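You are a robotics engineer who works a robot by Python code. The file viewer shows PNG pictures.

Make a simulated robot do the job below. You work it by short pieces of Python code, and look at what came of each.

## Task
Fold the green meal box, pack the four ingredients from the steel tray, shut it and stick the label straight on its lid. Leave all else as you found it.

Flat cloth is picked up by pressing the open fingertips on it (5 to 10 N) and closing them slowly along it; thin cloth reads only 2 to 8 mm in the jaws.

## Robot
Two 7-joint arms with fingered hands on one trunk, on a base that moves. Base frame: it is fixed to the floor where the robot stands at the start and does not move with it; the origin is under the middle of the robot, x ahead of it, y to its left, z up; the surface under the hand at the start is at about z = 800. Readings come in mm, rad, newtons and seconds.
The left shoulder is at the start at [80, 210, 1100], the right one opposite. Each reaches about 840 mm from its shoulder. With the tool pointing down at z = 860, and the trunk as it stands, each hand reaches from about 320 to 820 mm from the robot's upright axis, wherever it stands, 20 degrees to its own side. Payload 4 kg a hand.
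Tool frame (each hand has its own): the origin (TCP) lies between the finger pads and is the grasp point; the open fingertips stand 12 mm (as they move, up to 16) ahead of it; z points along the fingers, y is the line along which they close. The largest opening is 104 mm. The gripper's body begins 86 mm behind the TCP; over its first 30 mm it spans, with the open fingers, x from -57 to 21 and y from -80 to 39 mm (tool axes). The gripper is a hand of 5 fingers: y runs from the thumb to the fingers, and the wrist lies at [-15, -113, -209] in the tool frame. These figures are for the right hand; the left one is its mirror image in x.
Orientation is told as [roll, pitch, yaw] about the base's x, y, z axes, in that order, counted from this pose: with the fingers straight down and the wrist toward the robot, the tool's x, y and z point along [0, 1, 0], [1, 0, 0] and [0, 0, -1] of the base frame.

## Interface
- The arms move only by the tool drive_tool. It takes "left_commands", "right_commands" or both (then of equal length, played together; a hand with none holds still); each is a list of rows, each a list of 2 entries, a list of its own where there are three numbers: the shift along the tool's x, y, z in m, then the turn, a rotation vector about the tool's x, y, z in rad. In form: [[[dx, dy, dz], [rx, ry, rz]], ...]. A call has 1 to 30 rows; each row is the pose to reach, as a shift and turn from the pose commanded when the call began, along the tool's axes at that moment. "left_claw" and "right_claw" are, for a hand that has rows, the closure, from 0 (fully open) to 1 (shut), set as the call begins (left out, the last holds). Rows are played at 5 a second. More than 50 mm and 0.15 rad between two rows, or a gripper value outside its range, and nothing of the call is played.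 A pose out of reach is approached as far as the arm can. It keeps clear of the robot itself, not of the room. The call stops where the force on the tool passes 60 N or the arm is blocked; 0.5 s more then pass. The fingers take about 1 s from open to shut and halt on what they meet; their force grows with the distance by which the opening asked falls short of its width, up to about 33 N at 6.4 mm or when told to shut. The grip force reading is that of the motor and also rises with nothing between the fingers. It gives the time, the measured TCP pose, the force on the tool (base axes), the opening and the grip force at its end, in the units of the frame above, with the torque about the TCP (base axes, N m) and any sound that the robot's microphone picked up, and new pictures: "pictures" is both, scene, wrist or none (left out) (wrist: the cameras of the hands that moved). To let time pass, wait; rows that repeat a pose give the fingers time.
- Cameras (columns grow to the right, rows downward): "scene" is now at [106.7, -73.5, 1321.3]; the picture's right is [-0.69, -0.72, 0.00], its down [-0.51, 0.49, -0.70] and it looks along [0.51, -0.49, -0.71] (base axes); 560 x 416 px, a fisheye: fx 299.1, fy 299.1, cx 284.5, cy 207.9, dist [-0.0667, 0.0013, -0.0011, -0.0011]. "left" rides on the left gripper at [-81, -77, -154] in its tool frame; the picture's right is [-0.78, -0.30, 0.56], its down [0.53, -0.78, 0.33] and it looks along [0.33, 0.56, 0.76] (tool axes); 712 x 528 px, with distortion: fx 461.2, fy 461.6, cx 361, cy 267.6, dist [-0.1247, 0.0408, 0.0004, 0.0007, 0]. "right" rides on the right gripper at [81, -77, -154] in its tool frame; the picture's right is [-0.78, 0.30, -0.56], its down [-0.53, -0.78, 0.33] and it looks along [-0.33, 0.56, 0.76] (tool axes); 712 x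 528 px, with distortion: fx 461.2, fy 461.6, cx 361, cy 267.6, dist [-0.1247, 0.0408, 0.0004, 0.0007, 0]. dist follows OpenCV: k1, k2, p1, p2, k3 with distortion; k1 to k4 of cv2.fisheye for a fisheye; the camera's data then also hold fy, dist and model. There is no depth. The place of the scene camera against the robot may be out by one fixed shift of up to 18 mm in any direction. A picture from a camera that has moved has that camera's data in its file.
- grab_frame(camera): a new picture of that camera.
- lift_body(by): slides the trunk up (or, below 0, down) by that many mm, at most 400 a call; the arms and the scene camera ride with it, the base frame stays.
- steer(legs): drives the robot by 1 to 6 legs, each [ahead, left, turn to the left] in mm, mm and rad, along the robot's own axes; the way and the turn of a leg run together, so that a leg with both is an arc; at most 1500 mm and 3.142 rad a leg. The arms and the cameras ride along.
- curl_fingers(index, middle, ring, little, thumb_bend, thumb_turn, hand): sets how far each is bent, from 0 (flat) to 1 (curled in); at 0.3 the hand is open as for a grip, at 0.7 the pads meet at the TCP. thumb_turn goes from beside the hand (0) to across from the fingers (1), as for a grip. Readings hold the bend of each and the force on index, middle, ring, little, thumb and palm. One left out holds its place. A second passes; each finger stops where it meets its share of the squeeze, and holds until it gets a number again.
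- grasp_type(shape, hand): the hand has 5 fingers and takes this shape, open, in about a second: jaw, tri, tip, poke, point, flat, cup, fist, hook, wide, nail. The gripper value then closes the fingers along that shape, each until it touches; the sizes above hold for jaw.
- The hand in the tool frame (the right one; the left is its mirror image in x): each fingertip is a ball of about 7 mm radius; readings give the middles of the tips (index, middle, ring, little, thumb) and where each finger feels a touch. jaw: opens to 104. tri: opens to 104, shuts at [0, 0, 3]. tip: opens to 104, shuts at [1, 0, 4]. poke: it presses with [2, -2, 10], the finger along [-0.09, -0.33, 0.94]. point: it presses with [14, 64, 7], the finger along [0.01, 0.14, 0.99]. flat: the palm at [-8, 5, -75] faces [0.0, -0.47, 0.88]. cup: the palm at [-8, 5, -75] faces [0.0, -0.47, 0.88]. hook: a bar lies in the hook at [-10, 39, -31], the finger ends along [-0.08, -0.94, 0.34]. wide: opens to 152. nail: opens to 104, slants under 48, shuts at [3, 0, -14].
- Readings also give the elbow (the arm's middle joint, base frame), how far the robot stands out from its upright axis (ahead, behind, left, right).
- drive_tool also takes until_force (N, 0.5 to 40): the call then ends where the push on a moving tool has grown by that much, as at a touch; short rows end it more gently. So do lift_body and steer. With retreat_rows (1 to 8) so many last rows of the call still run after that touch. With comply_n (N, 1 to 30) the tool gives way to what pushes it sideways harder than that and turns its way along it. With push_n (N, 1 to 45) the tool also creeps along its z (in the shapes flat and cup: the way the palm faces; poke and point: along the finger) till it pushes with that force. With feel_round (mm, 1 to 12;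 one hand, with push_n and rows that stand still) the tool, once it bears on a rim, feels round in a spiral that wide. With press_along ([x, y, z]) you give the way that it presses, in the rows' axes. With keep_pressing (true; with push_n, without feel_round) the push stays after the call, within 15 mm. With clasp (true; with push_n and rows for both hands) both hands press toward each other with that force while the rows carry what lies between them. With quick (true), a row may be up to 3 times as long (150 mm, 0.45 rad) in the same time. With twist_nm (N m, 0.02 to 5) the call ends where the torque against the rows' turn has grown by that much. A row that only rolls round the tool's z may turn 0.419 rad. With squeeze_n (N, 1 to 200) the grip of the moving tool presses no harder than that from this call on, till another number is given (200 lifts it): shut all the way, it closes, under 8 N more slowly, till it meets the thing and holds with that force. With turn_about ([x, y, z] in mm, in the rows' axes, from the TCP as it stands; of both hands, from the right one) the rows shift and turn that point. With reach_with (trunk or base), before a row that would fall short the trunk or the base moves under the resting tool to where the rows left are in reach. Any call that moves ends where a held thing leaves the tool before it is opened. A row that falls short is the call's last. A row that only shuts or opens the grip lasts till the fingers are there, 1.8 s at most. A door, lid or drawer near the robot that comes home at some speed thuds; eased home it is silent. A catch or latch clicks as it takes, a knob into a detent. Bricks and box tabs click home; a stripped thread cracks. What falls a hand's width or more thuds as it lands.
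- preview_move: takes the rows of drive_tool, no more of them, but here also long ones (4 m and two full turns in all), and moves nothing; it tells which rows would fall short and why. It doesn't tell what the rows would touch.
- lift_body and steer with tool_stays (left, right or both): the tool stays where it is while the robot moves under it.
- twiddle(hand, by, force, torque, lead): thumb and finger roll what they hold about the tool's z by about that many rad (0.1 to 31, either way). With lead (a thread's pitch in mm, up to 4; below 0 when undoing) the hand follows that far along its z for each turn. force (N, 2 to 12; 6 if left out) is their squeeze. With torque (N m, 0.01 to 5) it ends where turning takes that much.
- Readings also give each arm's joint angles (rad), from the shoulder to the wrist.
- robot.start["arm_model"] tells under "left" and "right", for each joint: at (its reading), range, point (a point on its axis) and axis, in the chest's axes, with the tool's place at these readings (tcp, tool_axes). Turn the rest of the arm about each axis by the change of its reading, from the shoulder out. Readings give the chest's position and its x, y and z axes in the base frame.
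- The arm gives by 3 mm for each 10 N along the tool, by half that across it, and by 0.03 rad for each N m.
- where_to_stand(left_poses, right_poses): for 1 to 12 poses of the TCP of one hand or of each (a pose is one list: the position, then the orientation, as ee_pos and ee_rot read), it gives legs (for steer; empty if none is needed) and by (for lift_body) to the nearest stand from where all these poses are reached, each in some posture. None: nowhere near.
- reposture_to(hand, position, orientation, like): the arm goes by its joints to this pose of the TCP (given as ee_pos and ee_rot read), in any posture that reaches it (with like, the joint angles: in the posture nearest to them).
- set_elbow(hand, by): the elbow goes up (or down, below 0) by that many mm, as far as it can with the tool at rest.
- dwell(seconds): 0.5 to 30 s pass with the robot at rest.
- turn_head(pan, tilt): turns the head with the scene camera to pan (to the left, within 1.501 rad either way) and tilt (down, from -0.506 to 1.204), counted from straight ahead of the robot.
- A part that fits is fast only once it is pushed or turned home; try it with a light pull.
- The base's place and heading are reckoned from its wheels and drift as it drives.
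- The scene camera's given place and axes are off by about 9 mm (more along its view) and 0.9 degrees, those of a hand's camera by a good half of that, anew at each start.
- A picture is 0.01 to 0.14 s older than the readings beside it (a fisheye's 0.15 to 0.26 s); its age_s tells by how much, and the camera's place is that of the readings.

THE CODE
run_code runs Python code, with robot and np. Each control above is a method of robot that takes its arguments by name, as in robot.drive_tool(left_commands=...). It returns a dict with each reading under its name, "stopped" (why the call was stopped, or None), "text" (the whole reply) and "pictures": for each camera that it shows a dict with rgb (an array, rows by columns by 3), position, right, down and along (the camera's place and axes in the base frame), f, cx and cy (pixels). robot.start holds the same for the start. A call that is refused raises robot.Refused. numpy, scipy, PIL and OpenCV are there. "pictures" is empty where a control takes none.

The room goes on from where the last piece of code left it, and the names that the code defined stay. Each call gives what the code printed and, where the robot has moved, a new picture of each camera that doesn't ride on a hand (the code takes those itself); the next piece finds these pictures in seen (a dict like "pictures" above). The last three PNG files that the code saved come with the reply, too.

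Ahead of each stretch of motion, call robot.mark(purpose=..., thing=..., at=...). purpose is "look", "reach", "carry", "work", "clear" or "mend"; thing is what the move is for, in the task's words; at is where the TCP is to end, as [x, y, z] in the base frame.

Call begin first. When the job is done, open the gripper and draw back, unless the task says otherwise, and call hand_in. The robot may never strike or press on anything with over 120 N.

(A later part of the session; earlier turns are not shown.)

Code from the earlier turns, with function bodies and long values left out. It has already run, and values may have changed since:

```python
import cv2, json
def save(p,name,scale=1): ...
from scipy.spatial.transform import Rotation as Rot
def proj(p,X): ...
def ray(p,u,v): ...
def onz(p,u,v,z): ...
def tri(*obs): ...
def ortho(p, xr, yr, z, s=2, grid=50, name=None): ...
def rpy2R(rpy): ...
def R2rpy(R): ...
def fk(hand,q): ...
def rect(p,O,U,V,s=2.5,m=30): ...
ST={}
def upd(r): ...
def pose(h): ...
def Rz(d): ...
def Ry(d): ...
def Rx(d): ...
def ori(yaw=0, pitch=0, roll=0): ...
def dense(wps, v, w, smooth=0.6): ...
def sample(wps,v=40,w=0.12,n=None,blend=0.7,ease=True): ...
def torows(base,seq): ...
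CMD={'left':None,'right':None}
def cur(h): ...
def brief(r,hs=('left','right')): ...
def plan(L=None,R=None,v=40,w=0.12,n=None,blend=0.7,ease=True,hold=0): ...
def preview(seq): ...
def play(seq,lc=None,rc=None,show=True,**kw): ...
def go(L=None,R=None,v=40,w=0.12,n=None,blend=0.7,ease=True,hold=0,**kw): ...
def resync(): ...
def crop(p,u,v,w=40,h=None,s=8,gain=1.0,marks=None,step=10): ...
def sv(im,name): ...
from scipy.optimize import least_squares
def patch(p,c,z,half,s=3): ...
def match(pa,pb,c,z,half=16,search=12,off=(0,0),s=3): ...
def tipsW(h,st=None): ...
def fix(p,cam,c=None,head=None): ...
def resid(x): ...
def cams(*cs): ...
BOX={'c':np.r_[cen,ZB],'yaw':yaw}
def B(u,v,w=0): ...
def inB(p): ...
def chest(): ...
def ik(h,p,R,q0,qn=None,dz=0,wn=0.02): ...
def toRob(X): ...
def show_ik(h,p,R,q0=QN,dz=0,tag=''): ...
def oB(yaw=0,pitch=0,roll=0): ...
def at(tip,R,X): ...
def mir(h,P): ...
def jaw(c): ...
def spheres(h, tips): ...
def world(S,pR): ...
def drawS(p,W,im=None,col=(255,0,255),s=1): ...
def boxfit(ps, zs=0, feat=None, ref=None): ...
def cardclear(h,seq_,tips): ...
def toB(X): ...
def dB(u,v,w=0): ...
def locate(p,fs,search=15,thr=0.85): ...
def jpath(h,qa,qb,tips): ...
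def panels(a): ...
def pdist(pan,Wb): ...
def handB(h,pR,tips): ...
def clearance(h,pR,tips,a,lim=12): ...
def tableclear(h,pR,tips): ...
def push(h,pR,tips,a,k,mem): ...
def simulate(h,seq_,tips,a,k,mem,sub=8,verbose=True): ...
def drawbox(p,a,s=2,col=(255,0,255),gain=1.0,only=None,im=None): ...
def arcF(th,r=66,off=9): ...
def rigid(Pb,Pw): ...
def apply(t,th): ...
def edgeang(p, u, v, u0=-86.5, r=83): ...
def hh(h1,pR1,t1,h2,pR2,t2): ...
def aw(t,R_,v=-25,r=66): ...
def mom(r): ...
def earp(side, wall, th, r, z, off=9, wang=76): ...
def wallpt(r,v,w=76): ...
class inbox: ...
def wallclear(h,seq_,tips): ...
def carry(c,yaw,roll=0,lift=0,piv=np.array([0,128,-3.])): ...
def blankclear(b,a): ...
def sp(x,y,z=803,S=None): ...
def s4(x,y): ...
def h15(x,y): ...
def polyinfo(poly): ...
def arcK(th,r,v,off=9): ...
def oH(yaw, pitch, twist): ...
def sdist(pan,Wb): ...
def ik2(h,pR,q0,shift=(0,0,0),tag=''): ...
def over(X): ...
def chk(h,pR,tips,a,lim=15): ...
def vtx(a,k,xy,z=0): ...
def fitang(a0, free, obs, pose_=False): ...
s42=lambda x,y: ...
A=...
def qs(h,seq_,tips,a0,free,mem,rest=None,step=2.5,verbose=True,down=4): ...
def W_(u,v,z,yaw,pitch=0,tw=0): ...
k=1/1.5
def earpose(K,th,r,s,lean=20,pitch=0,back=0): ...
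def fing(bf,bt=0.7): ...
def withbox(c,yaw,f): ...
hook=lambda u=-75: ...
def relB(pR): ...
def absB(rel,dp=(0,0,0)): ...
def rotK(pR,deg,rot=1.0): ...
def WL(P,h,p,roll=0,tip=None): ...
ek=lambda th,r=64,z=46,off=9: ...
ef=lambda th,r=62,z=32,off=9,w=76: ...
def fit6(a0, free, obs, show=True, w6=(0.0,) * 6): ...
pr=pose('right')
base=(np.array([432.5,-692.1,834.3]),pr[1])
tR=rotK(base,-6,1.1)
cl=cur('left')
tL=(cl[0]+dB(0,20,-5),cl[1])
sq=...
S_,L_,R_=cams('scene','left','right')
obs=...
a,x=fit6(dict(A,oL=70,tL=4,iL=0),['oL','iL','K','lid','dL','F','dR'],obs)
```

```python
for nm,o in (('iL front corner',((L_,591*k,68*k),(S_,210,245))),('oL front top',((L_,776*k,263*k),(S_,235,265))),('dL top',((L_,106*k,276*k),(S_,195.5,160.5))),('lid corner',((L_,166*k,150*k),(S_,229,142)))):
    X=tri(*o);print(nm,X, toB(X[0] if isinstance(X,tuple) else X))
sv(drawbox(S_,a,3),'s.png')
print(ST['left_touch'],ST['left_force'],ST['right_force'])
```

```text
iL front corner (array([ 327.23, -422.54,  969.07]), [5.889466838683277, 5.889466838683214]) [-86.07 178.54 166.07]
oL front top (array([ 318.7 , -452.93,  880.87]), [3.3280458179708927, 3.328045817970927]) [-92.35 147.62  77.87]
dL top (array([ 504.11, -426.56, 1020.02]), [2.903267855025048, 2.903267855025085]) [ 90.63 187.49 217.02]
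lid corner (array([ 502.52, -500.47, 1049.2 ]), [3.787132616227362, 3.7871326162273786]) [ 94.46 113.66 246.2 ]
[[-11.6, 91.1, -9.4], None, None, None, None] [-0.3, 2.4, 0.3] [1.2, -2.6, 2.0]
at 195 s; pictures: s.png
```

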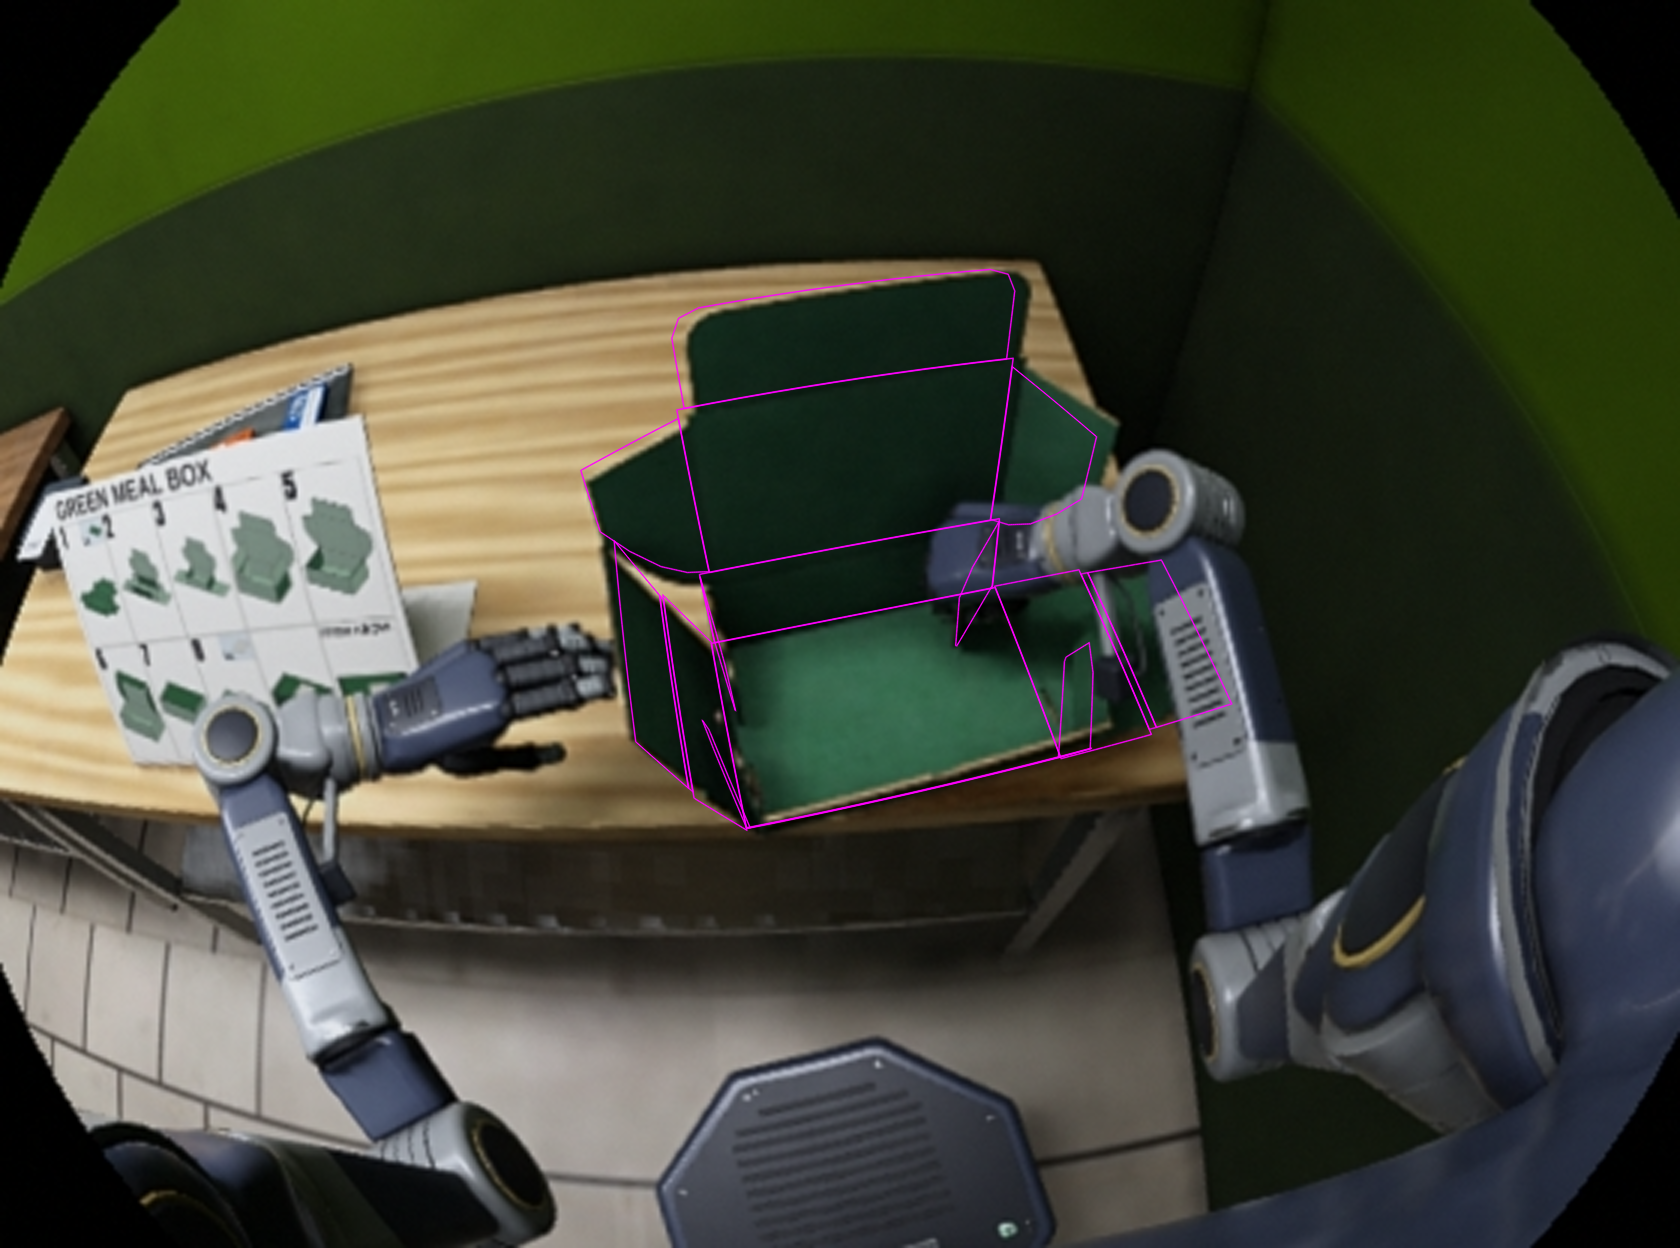

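```python
r=upd(robot.dwell(seconds=0.5));brief(r)
S_,L_,R_=cams('scene','left','right')
sv(crop(S_,235,205,w=60,h=70,s=8,gain=1.8),'s.png');sv(drawbox(L_,a,1.5,gain=1.5),'l.png')
```

```text
t 195.0 stopped None
  left p [ 383.9 -358.9  890.6] rpy° [ -0.6 -30.7 -79. ] F [0.2, 1.2, 0.1] T [-0.02, 0.04, -0.02] open 78.2 ff [0.7, 0.0, 0.0, 0.1, 0.0, 0.0] elb [77.3, -245.9, 955.1]
  right p [ 435.1 -690.4  840.1] rpy° [-17.5  -1.1  65.2] F [0.7, 0.0, 1.3] T [0.01, -0.02, 0.01] open 0.1 ff [20.2, 5.4, 1.7, 0.0, 27.7, 0.1] elb [55.4, -729.1, 963.2]
  | left_mean force: [-0.02, 0.34, -0.07]
  | left_touch: [[-11.6, 91.4, -8.8], -, -, -, -]
  | right_mean force: [-0.29, -0.48, 1.42]
  | right_touch: [[6.7, 3.6, 4.4], [-10.7, -2.6, 0.8], [-25.6, -8.6, -1.8], -, [2.1, -1.6, 1.9]]
at 195 s; pictures: scene, s.png, l.png
```

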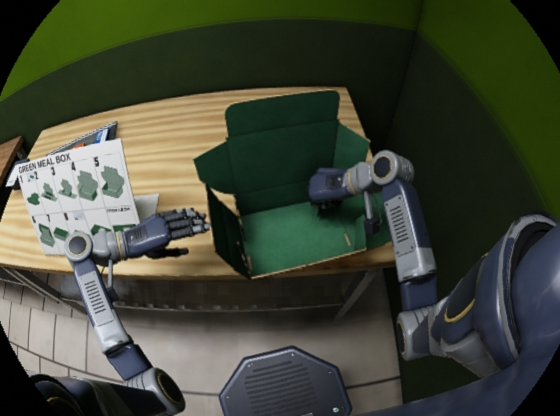

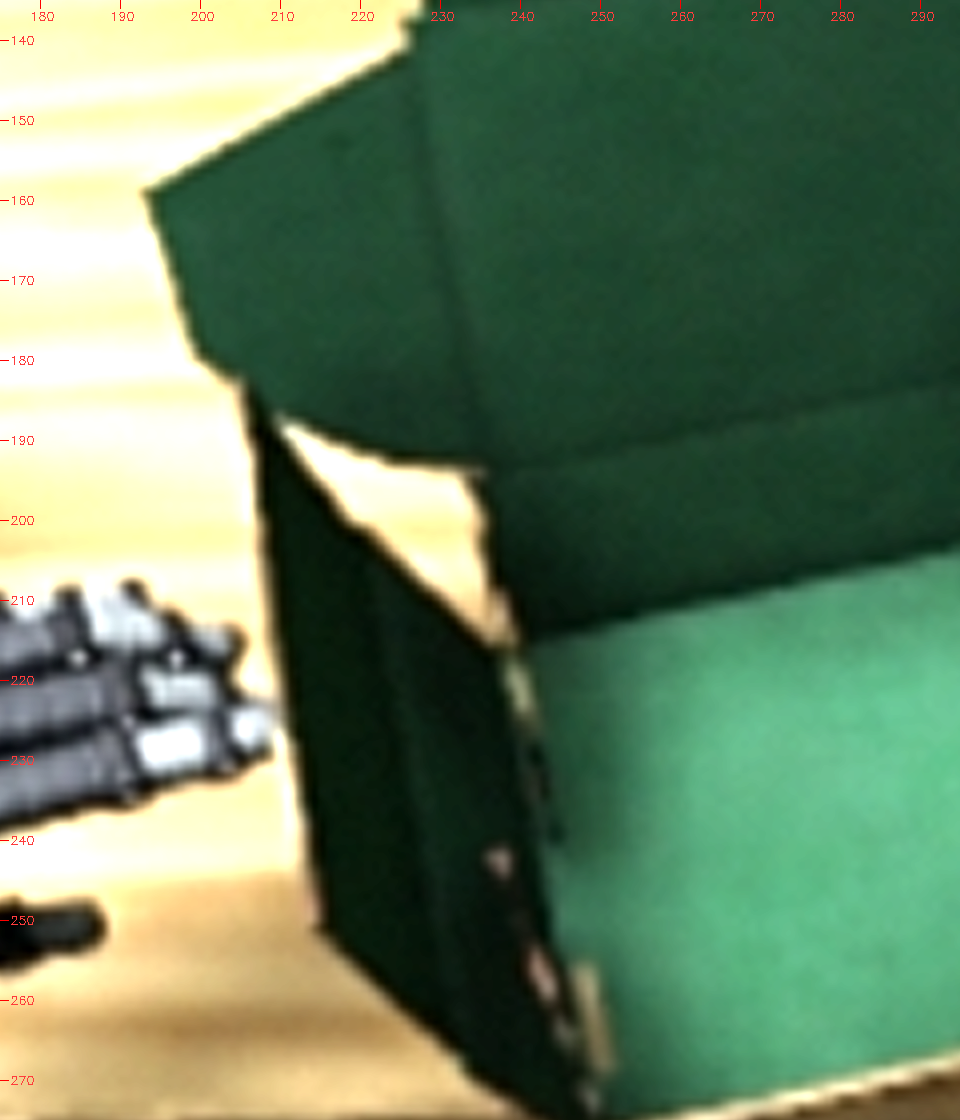

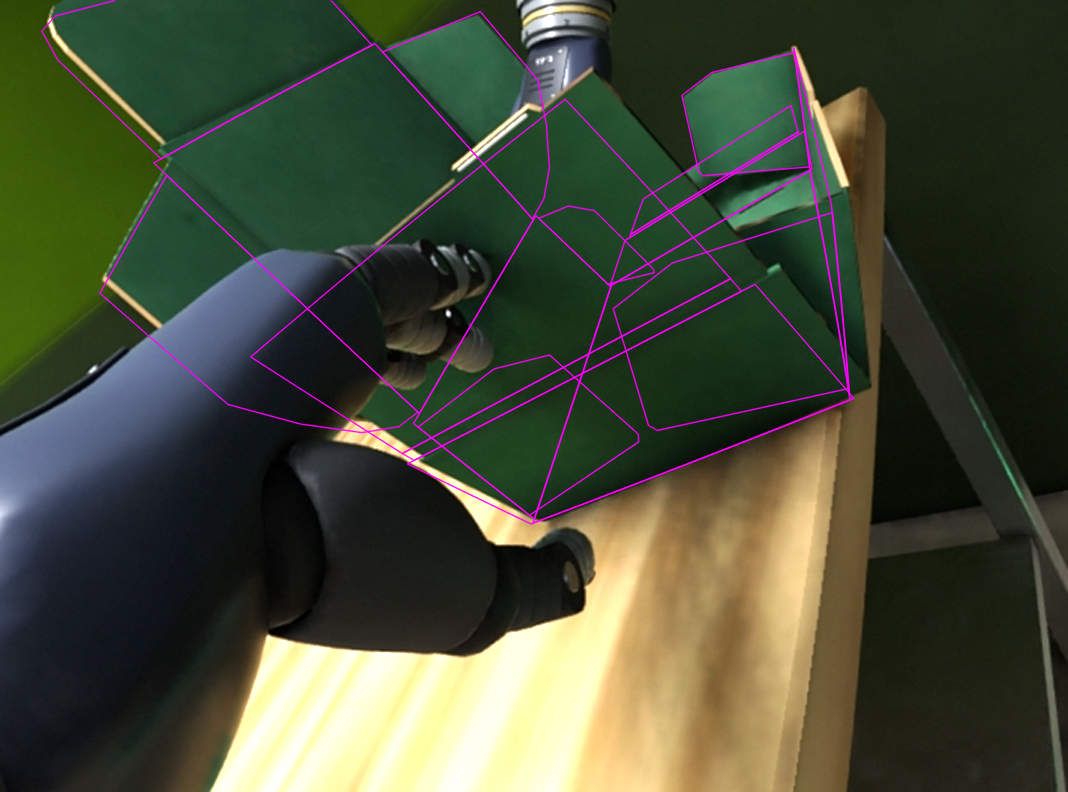

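```python
obs=[(L_,'oL',(-88,0),871*k,386*k),(L_,'oL',(88,0),532*k,520*k),(L_,'oL',(-88,84),776*k,263*k),(L_,'iL',(-81,79.5),591*k,68*k),(L_,'dL',(136,73),106*k,276*k),(L_,'lid',(168.5,117),163*k,150*k),(L_,'F',(-83,125),845*k,186*k),(L_,'F',(-83,-125),795*k,48*k),(S_,'dL',(136,73),193,159),(S_,'iL',(-81,79.5),214.5,251),(S_,'iL',(81,79.5),205.5,182.5),(S_,'dL',(73,73),199,179.5),(R_,'base',(86.5,125),562*k,106*k),(R_,'base',(-31,-121.5),183*k,681*k),(R_,'K',(83,125),733*k,30*k),(R_,'base',(86.5,-128),523*k,697*k)]
a=fitang(dict(A,oL=70,tL=4,iL=0,K=86),['oL','iL','K','lid','F'],obs,pose_=True);print(BOX)
A.update(a);A.update(eFL=85)
TA=mir('left',np.array(ST['left_fingertips']));IL=mir('left',TA)[0];TH=mir('left',TA)[4];print(toB(tipsW('left')))
up2=[WL((-20,145,147),-78,32),WL((-16,108,142),-82,35),WL((-14,76,126),-85,33),WL((-8,138,58),-88,25,tip=TH)]
sq=plan(L=up2,v=15,w=0.08)
a=qs('left',[cur('left')]+sq['left'],TA,A,['oL','tL','iL'],['oL','tL','iL']);print(chk('left',sq['left'][-1],TA,a,25),toB(sq['left'][-1][0]+mir('left',TA)@sq['left'][-1][1].T).round())
```

```text
{'oL': 71.0, 'iL': 1.6, 'K': 83.0, 'lid': 5.3, 'F': 69.1} [-3.17 -1.75  1.68] res [-2.1 -1.2  4.9  0.3 -1.1  0.1  0.7  0.9  0.2  3.3 -0.8 -1.9  0.7  1.3 -2.7 -1.1 -0.2  0.7  1.4 -1.2  0.2 -0.4  0.4  0.3 -6.5 -3.4 -0.2 -0.3 -4.4  0.5  0.4  0.9]
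{'c': array([ 396.83, -608.66,  803.  ]), 'yaw': np.float64(-2.517413415707318)}
[[-16.51 183.13 141.07]
 [  0.15 189.15 120.04]
 [ 19.05 196.56 129.42]
 [ 31.32 216.94 141.72]
 [-24.79 253.8   80.61]]
1 {'oL': 66, 'tL': 11, 'iL': 10} {'iL': (-0.2, 'I1.0')} tab 76.7 wall 685 card 69.5
2 {'oL': 62, 'tL': 21, 'iL': 19} {'iL': (-0.3, 'I1.0')} tab 78.6 wall 671 card 74.0
3 {'oL': 71, 'tL': 18, 'iL': 15} {'iL': (-0.2, 'I1.0')} tab 80.0 wall 658 card 71.8
4 {'oL': 80, 'tL': 14, 'iL': 12} {'iL': (-0.4, 'M1.0')} tab 78.9 wall 645 card 71.4
5 {'oL': 87, 'tL': 13, 'iL': 11} {'iL': (-0.4, 'M1.0')} tab 76.0 wall 633 card 79.2
6 {'oL': 90, 'tL': 18, 'iL': 15} {'iL': (-0.5, 'M1.0')} tab 72.7 wall 620 card 72.2
7 {'oL': 91, 'tL': 29, 'iL': 23} {'iL': (-0.6, 'M1.0')} tab 67.8 wall 607 card 70.9
8 {'oL': 90, 'tL': 40, 'iL': 31} {'iL': (-0.7, 'M1.0')} tab 62.1 wall 594 card 63.2
9 {'oL': 88, 'tL': 47, 'iL': 37} {'iL': (-0.4, 'M1.0')} tab 57.8 wall 584 card 62.9
10 {'oL': 87, 'tL': 52, 'iL': 41} {'oL': (-0.1, 'T1.0'), 'iL': (-0.6, 'M1.0')} tab 55.2 wall 576 card 59.3
11 {'oL': 89, 'tL': 53, 'iL': 42} {'oL': (-0.2, 'T1.0'), 'iL': (-0.6, 'M1.0')} tab 54.0 wall 573 card 58.0
((54.0, 'T1.0'), 573, {'eFL': (5.1, 'T1.0'), 'eKL': (18.9, 'T1.0'), 'oL': (-0.2, 'T1.0'), 'tL': (16.9, 'T1.0'), 'iL': (-0.6, 'M1.0')}) [[-14.  61. 111.]
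 [  4.  66.  91.]
 [ 24.  69. 100.]
 [ 39.  85. 114.]
 [ -8. 138.  58.]]
at 195 s; pictures: none, as the robot has not moved
```

```python
CMD['left']=None
up2=[WL((-16,145,147),-78,32),WL((-12,100,140),-82,35)]
robot.mark(purpose='work',thing='green meal box: left side wall',at=up2[-1][0].round().tolist())
r=go(L=up2,v=15,w=0.08);brief(r,('right',))
S_,L_,R_=cams('scene','left','right')
a=dict(A,oL=90,tL=22,iL=18)
sv(drawbox(S_,a,2),'s.png');sv(drawbox(L_,a,1.5,gain=1.5),'l.png');sv(drawbox(R_,a,1.5,gain=1.5),'r.png'); print(toB(tipsW('left')),ST['left_fingertips'])
```

```text
t 196.9 stopped None
  left p [ 392.3 -447.1  883.1] rpy° [  0.6 -35.5 -84.7] F [-0.7, 2.6, 1.0] T [-0.18, -0.01, 0.02] open 79.2 ff [0.1, 3.0, 0.1, 0.0, 0.1, 0.1] elb [85.3, -254.9, 960.7]
  | left_touch: [-, [3.9, 75.6, 10.8], -, -, -]
  | right_touch: [[7.6, 3.0, 3.7], [-6.9, -1.9, 2.2], [-23.8, -7.9, -1.6], [-52.1, 12.8, -23.6], [2.8, -2.0, 1.8]]
  | left joints allow a turn about the tool's z of: [2.094, -3.142]
t 196.9 stopped None
  right p [ 436.1 -690.9  841.2] rpy° [-17.5  -1.   65. ] F [0.7, -3.3, 1.5] T [0.0, -0.06, -0.03] open 0.1 ff [20.0, 9.3, 1.0, 0.4, 31.1, 0.1] elb [55.4, -729.1, 963.2]
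  | left_touch: [-, [3.9, 75.6, 10.8], -, -, -]
  | right_touch: [[7.6, 3.0, 3.7], [-6.9, -1.9, 2.2], [-23.8, -7.9, -1.6], [-52.1, 12.8, -23.6], [2.8, -2.0, 1.8]]
  | left joints allow a turn about the tool's z of: [2.094, -3.142]
[[-10.85  98.9  139.28]
 [  5.32 102.31 116.29]
 [ 25.21 108.82 127.39]
 [ 38.89 128.98 138.51]
 [-11.88 165.54  72.73]] [[-7.6, 84.7, -12.4], [8.7, 70.4, 5.8], [29.4, 73.8, -5.2], [45.9, 65.5, -24.6], [0.3, -7.8, 3.5]]
at 197 s; pictures: scene, s.png, l.png, r.png
```

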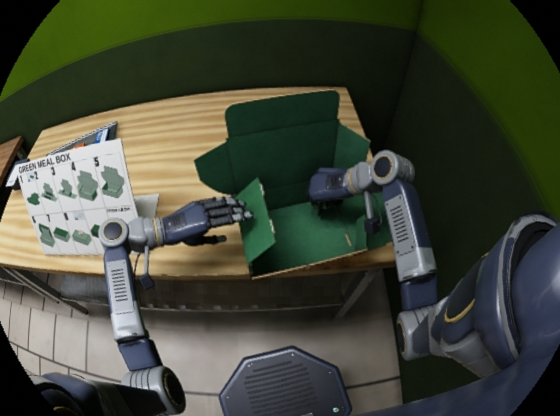

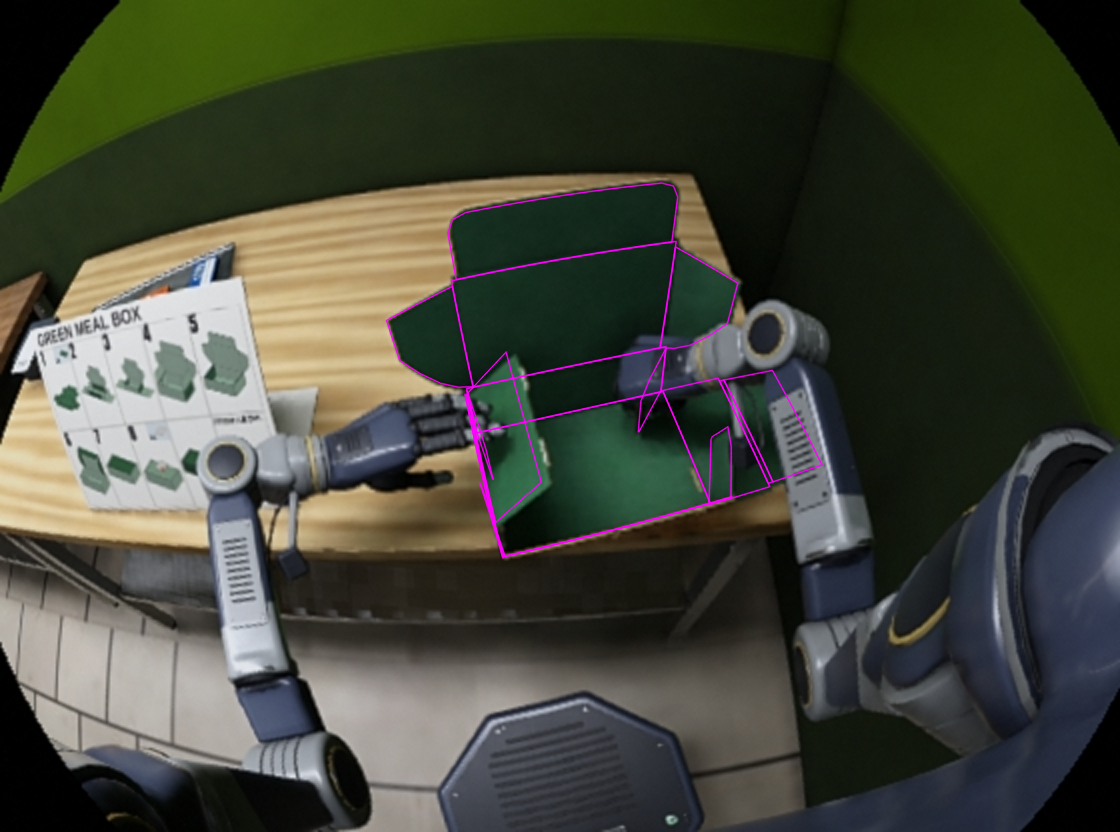

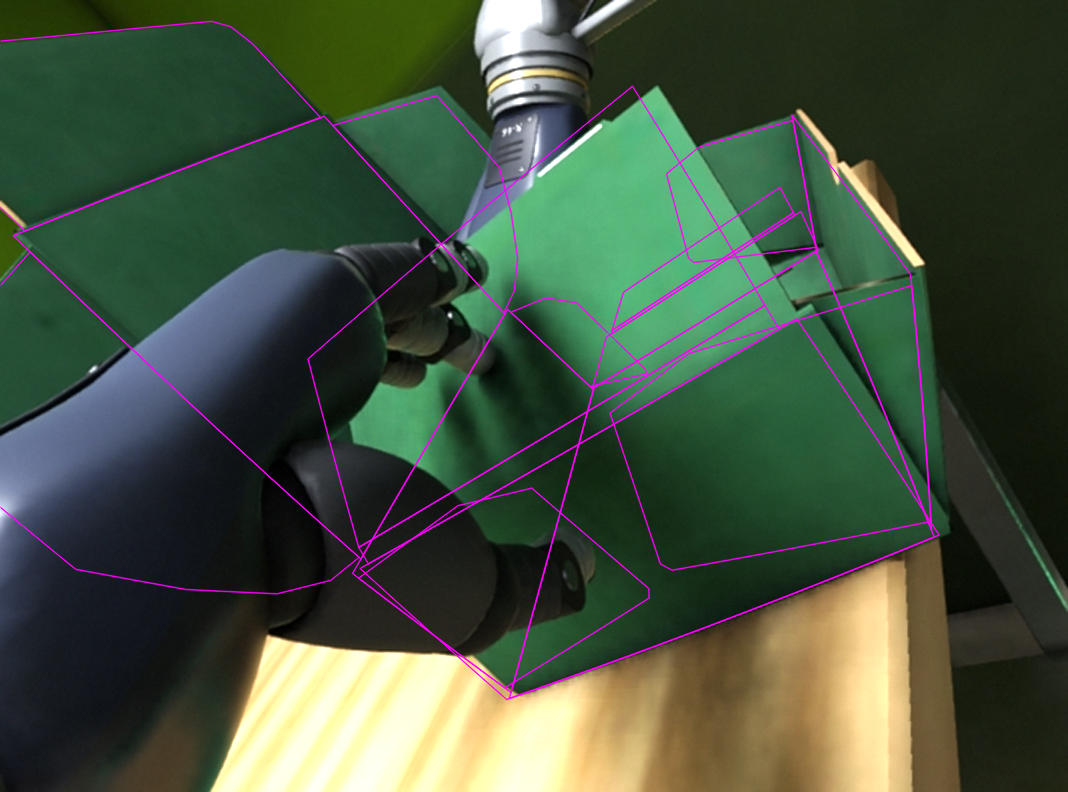

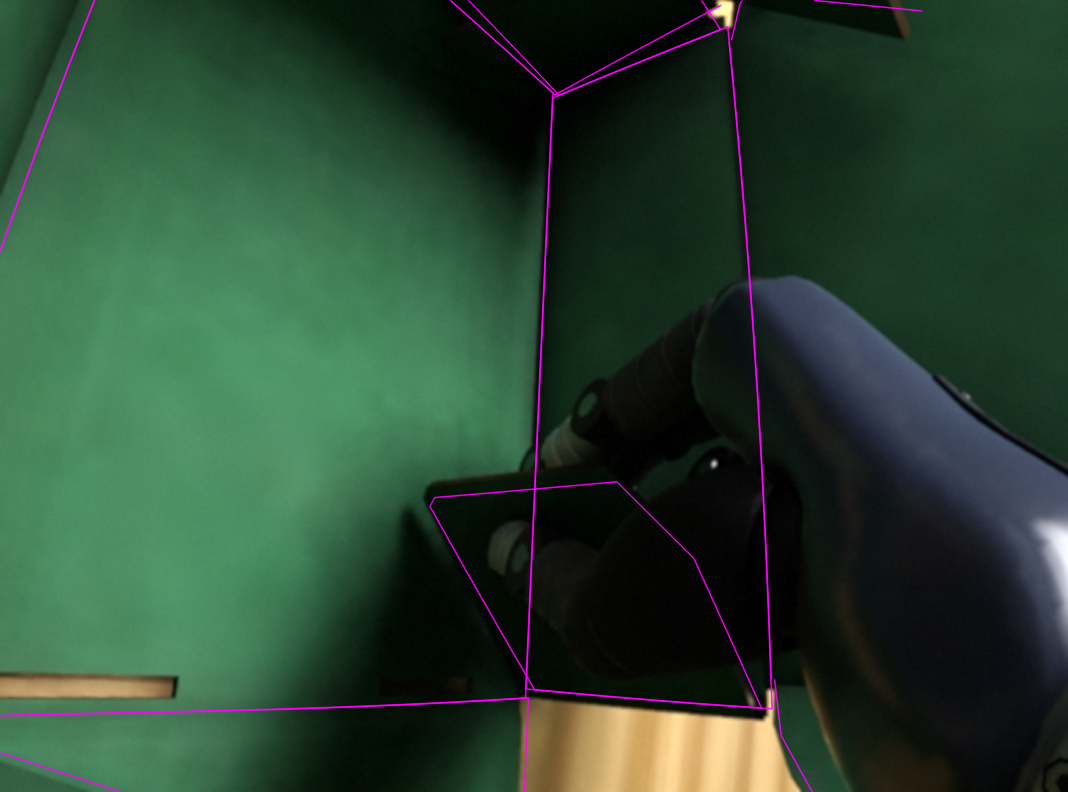

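```python
up3=[WL((-10,72,126),-85,33),WL((-6,137,59),-88,25,tip=TH),WL((-6,137,56),-90,15,tip=TH)]
robot.mark(purpose='work',thing='green meal box: left inner wall',at=up3[-1][0].round().tolist())
r=go(L=up3,v=12,w=0.07,until_force=9);brief(r,('right',))
S_,L_,R_=cams('scene','left','right')
a=dict(A,oL=90,tL=58,iL=48)
sv(drawbox(S_,a,2),'s.png');sv(drawbox(L_,a,1.5,gain=1.5),'l.png');sv(drawbox(R_,a,1.5,gain=1.5),'r.png'); print(toB(tipsW('left')),ST['left_fingertips'])
```

```text
! left off by [ 2.3 -0.4  3.2]
t 199.7 stopped None
  left p [ 398.6 -478.5  867.6] rpy° [  0.8 -16.6 -92.6] F [0.4, 4.1, 8.8] T [-0.71, 0.02, 0.09] open 78.7 ff [0.0, 8.7, 0.1, 0.0, 0.1, 0.1] elb [127.6, -266.7, 969.5]
  | left_touch: [-, [9.6, 73.9, 5.6], -, -, -]
  | right_touch: [[7.9, 2.6, 3.6], [-11.5, -2.8, 1.0], [-24.5, -8.6, -1.6], -, [2.1, -2.0, 1.4]]
  | left joints allow a turn about the tool's z of: [2.269, -4.538]
t 199.7 stopped None
  right p [ 435.7 -690.5  841.2] rpy° [-17.4  -1.1  65. ] F [1.2, -3.5, 1.5] T [0.02, 0.04, -0.03] open 0.1 ff [22.9, 4.9, 2.1, 0.1, 31.2, 0.0] elb [55.4, -729.1, 963.2]
  | left_touch: [-, [9.6, 73.9, 5.6], -, -, -]
  | right_touch: [[7.9, 2.6, 3.6], [-11.5, -2.8, 1.0], [-24.5, -8.6, -1.6], -, [2.1, -2.0, 1.4]]
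  | left joints allow a turn about the tool's z of: [2.269, -4.538]
[[-11.82  52.47 100.6 ]
 [  5.08  56.9   84.39]
 [ 25.28  60.96  91.08]
 [ 41.53  74.51 107.52]
 [ -5.   136.15  59.65]] [[-7.6, 84.7, -12.4], [9.1, 75.8, 2.1], [29.4, 73.8, -5.2], [45.9, 65.5, -24.6], [-1.1, -7.2, 3.0]]
at 200 s; pictures: scene, s.png, l.png, r.png
```

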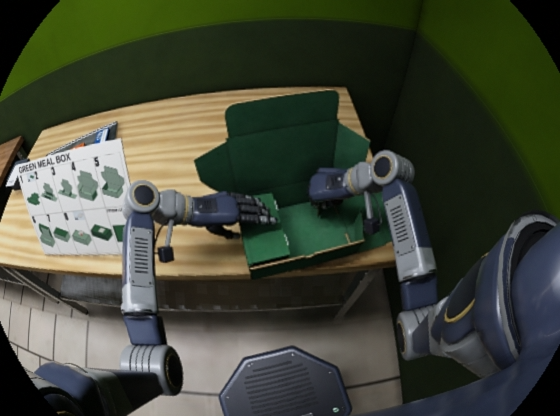

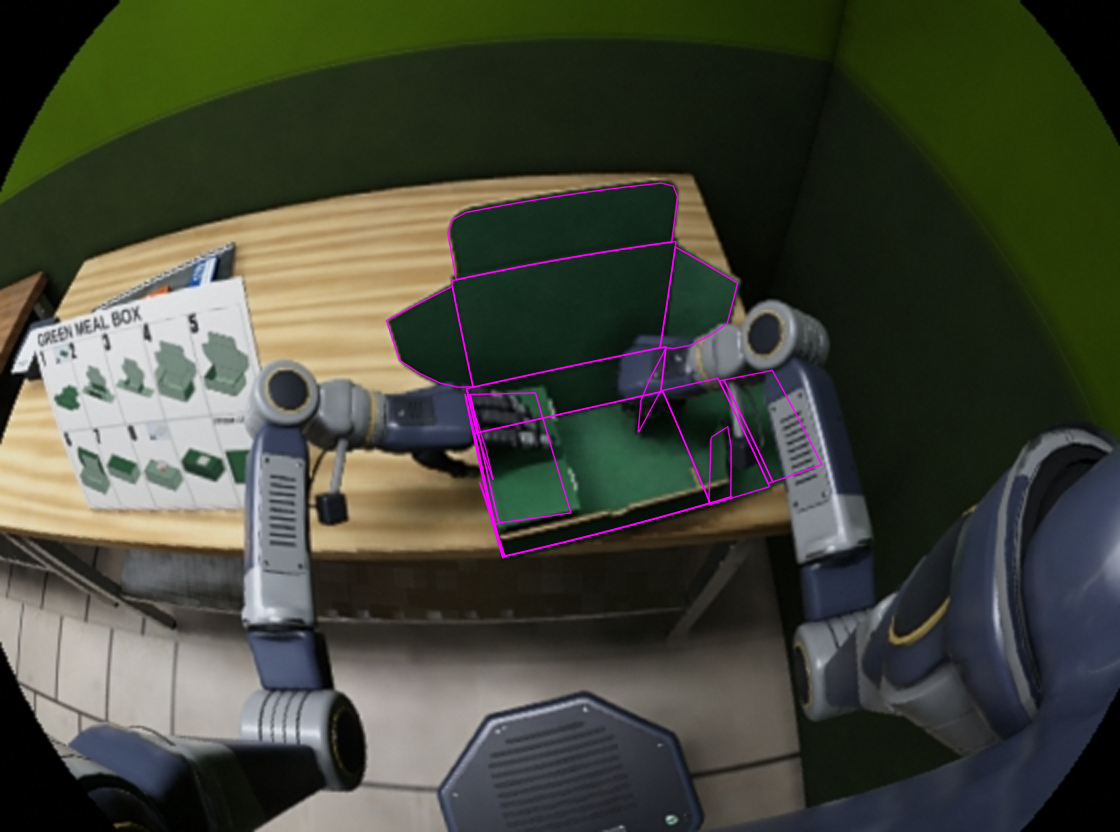

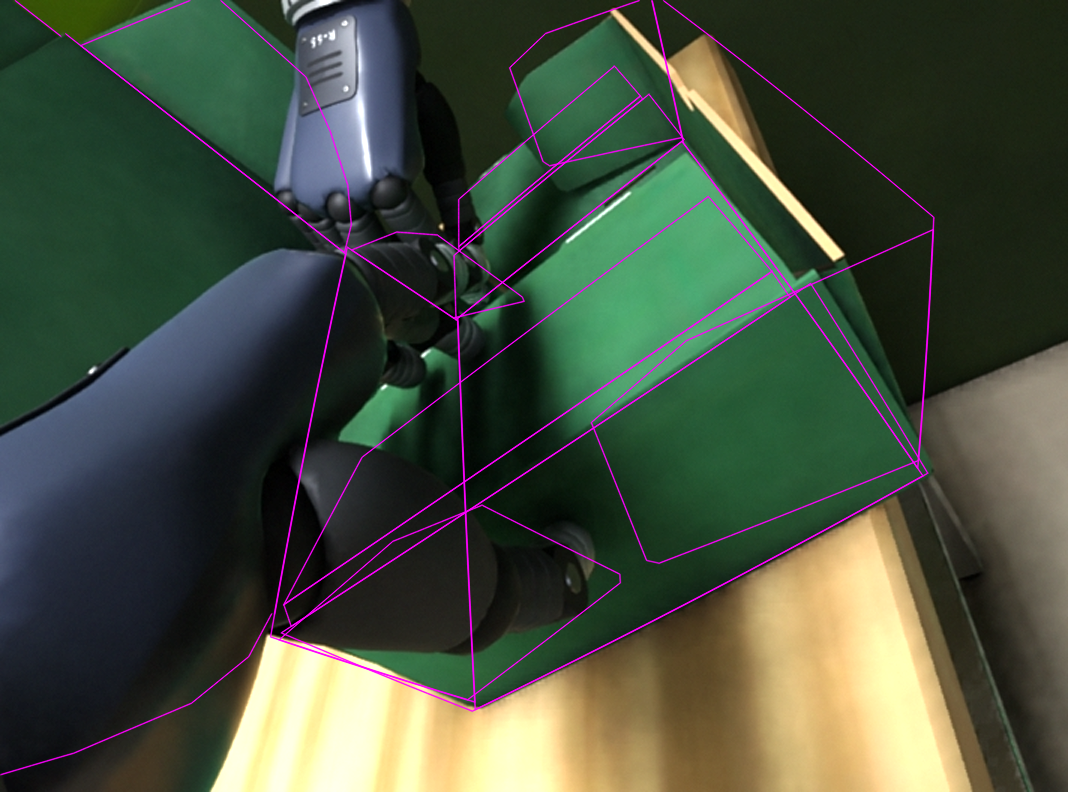

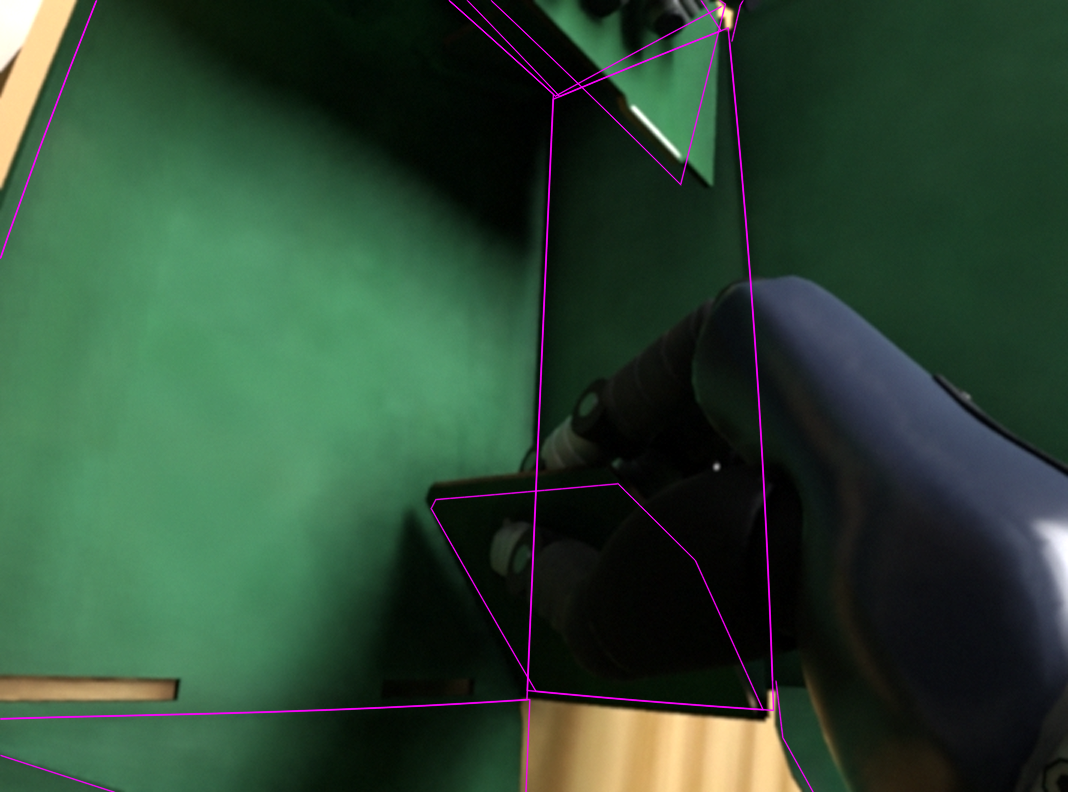

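```python
obs=[(L_,'oL',(-88,0),931*k,470*k),(L_,'oL',(88,0),473*k,707*k),(L_,'oL',(-88,84),815*k,273*k),(L_,'iL',(-81,79.5),687*k,154*k),(L_,'F',(-83,125),840*k,259*k),(L_,'F',(-83,-125),615*k,11*k),(S_,'iL',(-81,79.5),289.5,255.5),(S_,'iL',(81,79.5),273,194),(S_,'F',(-83,125),250.5,269),(R_,'iL',(81,79.5),712*k,183*k),(R_,'base',(-31,-121.5),178*k,690*k),(R_,'K',(83,125),730*k,27*k),(R_,'base',(86.5,-128),523*k,700*k),(L_,'lid',(168.5,-117),68*k,35*k)]
a,x=fit6(dict(A,oL=90,tL=50,iL=48,F=83),['oL','tL','iL','K','lid','F'],obs,w6=(0,0,1,1,1,0))
sv(crop(S_,270,235,w=50,h=50,s=10,gain=1.8),'s.png');sv(crop(L_,520,170,w=110,h=100,s=5,gain=1.8,step=20),'l.png')
```

```text
{'oL': 91.3, 'tL': 91.7, 'iL': -0.0, 'K': 81.8, 'lid': 5.6, 'F': 84.8} t [-1.02 -0.9  -0.97] rot [ 0.24 -0.65  0.13] res [-0.2 -0.2  0.  -0.   0.3 -0.3  0.   1.3  0.3 -0.9 -1.8  1.4 -0.8 -1.9 -2.9 -1.4 -0.6 -0.9  1.   0.7 -1.3 -2.2 -1.3  0.5  0.4  0.7 -0.8 -0.4]
at 200 s; pictures: s.png, l.png
```

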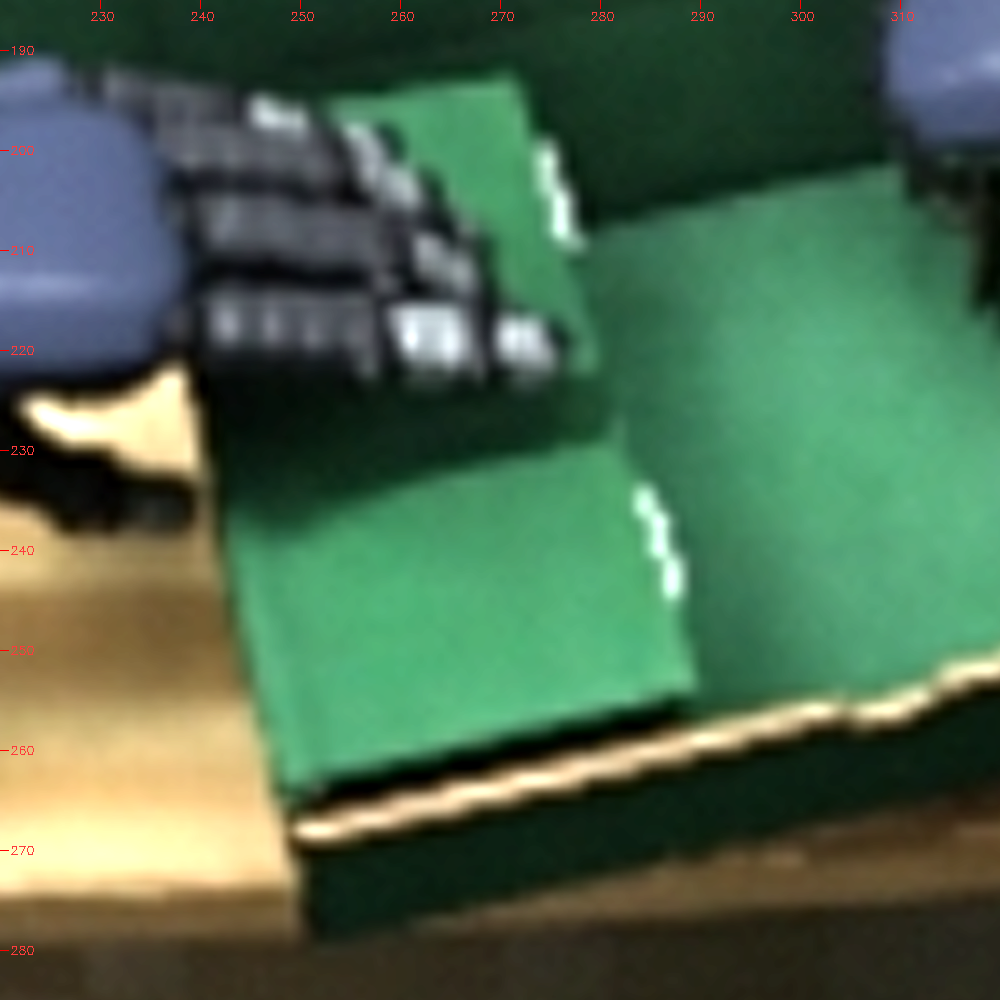

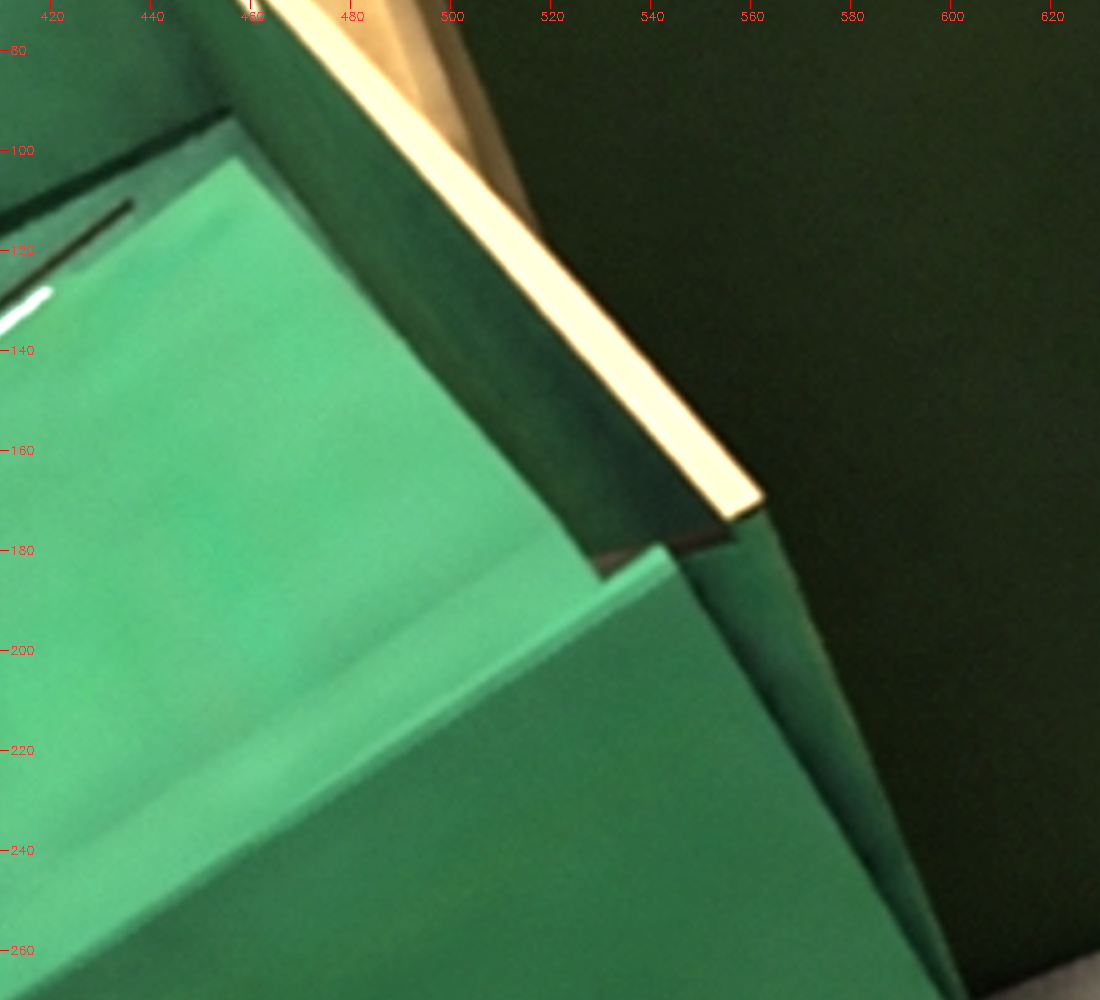

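```python
def zoomdraw(p,a,x,box,s=6,gain=1.8,only=None,th=1.5,im=None,col=(255,0,255)):
    u0,v0,u1,v1=box
    if im is None: im=np.clip(cv2.resize(p['rgb'][v0:v1,u0:u1],None,fx=s,fy=s,interpolation=cv2.INTER_CUBIC).astype(float)*gain,0,255).astype(np.uint8)
    Q=Rot.from_rotvec(np.radians(x[3:])).as_matrix()
    for k_,((R,o),poly) in panels(a).items():
        if only and k_ not in only: continue
        X=o+np.c_[np.array(poly,float),np.full(len(poly),th)]@R.T;X=X@Q.T+x[:3];X=np.array([B(*q) for q in X])
        for A_,B_ in zip(X,np.roll(X,-1,0)):
            uv=proj(p,np.linspace(A_,B_,12))-[u0,v0]
            if abs(uv).max()<3e3: cv2.polylines(im,[((uv+0.5)*s*16-8).astype(np.int32)],False,col,1,cv2.LINE_AA,4)
    return im
ims=[]
for t_ in (55,75,90):
    a2,x2=fit6(dict(a,tL=t_),['oL','iL','K','lid','F'],obs,w6=(0,0,1,1,1,0))
    ims.append(zoomdraw(L_,a2,x2,(490,140,570,215),s=7,only=['oL','tL','iL'],th=-1.5))
ims.append(zoomdraw(L_,a2,x2,(490,140,570,215),s=7,only=['none'],gain=2.2))
sv(np.vstack([np.hstack(ims[:2]),np.hstack(ims[2:])]),'l.png')
```

```text
{'oL': 91.9, 'iL': 38.9, 'K': 81.9, 'lid': 5.4, 'F': 84.8} t [-0.9  -1.14 -1.28] rot [ 0.21 -0.72  0.16] res [-0.3 -0.   0.3 -0.2 -0.4 -1.1  0.3  1.7  0.6 -0.3 -1.7  1.8 -1.  -1.8 -3.1 -1.4 -0.4 -0.8  1.2 -0.1 -1.2 -1.5 -1.8  0.6  0.4  1.1 -0.6 -0.3]
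{'oL': 91.4, 'iL': 18.0, 'K': 81.8, 'lid': 5.6, 'F': 84.8} t [-0.99 -0.95 -1.04] rot [ 0.23 -0.66  0.14] res [-0.2 -0.1  0.1 -0.1  0.1 -0.4  0.1  1.4  0.4 -0.7 -1.8  1.4 -0.9 -1.9 -3.  -1.4 -0.5 -0.9  1.   0.5 -1.3 -2.  -1.4  0.6  0.4  0.8 -0.8 -0.4]
{'oL': 91.3, 'iL': 1.9, 'K': 81.8, 'lid': 5.6, 'F': 84.8} t [-1.02 -0.91 -0.98] rot [ 0.24 -0.65  0.13] res [-0.2 -0.2  0.  -0.   0.3 -0.3  0.   1.3  0.3 -0.9 -1.8  1.4 -0.8 -1.9 -2.9 -1.4 -0.6 -0.9  1.   0.7 -1.3 -2.2 -1.3  0.5  0.4  0.7 -0.8 -0.4]
at 200 s; pictures: l.png
```

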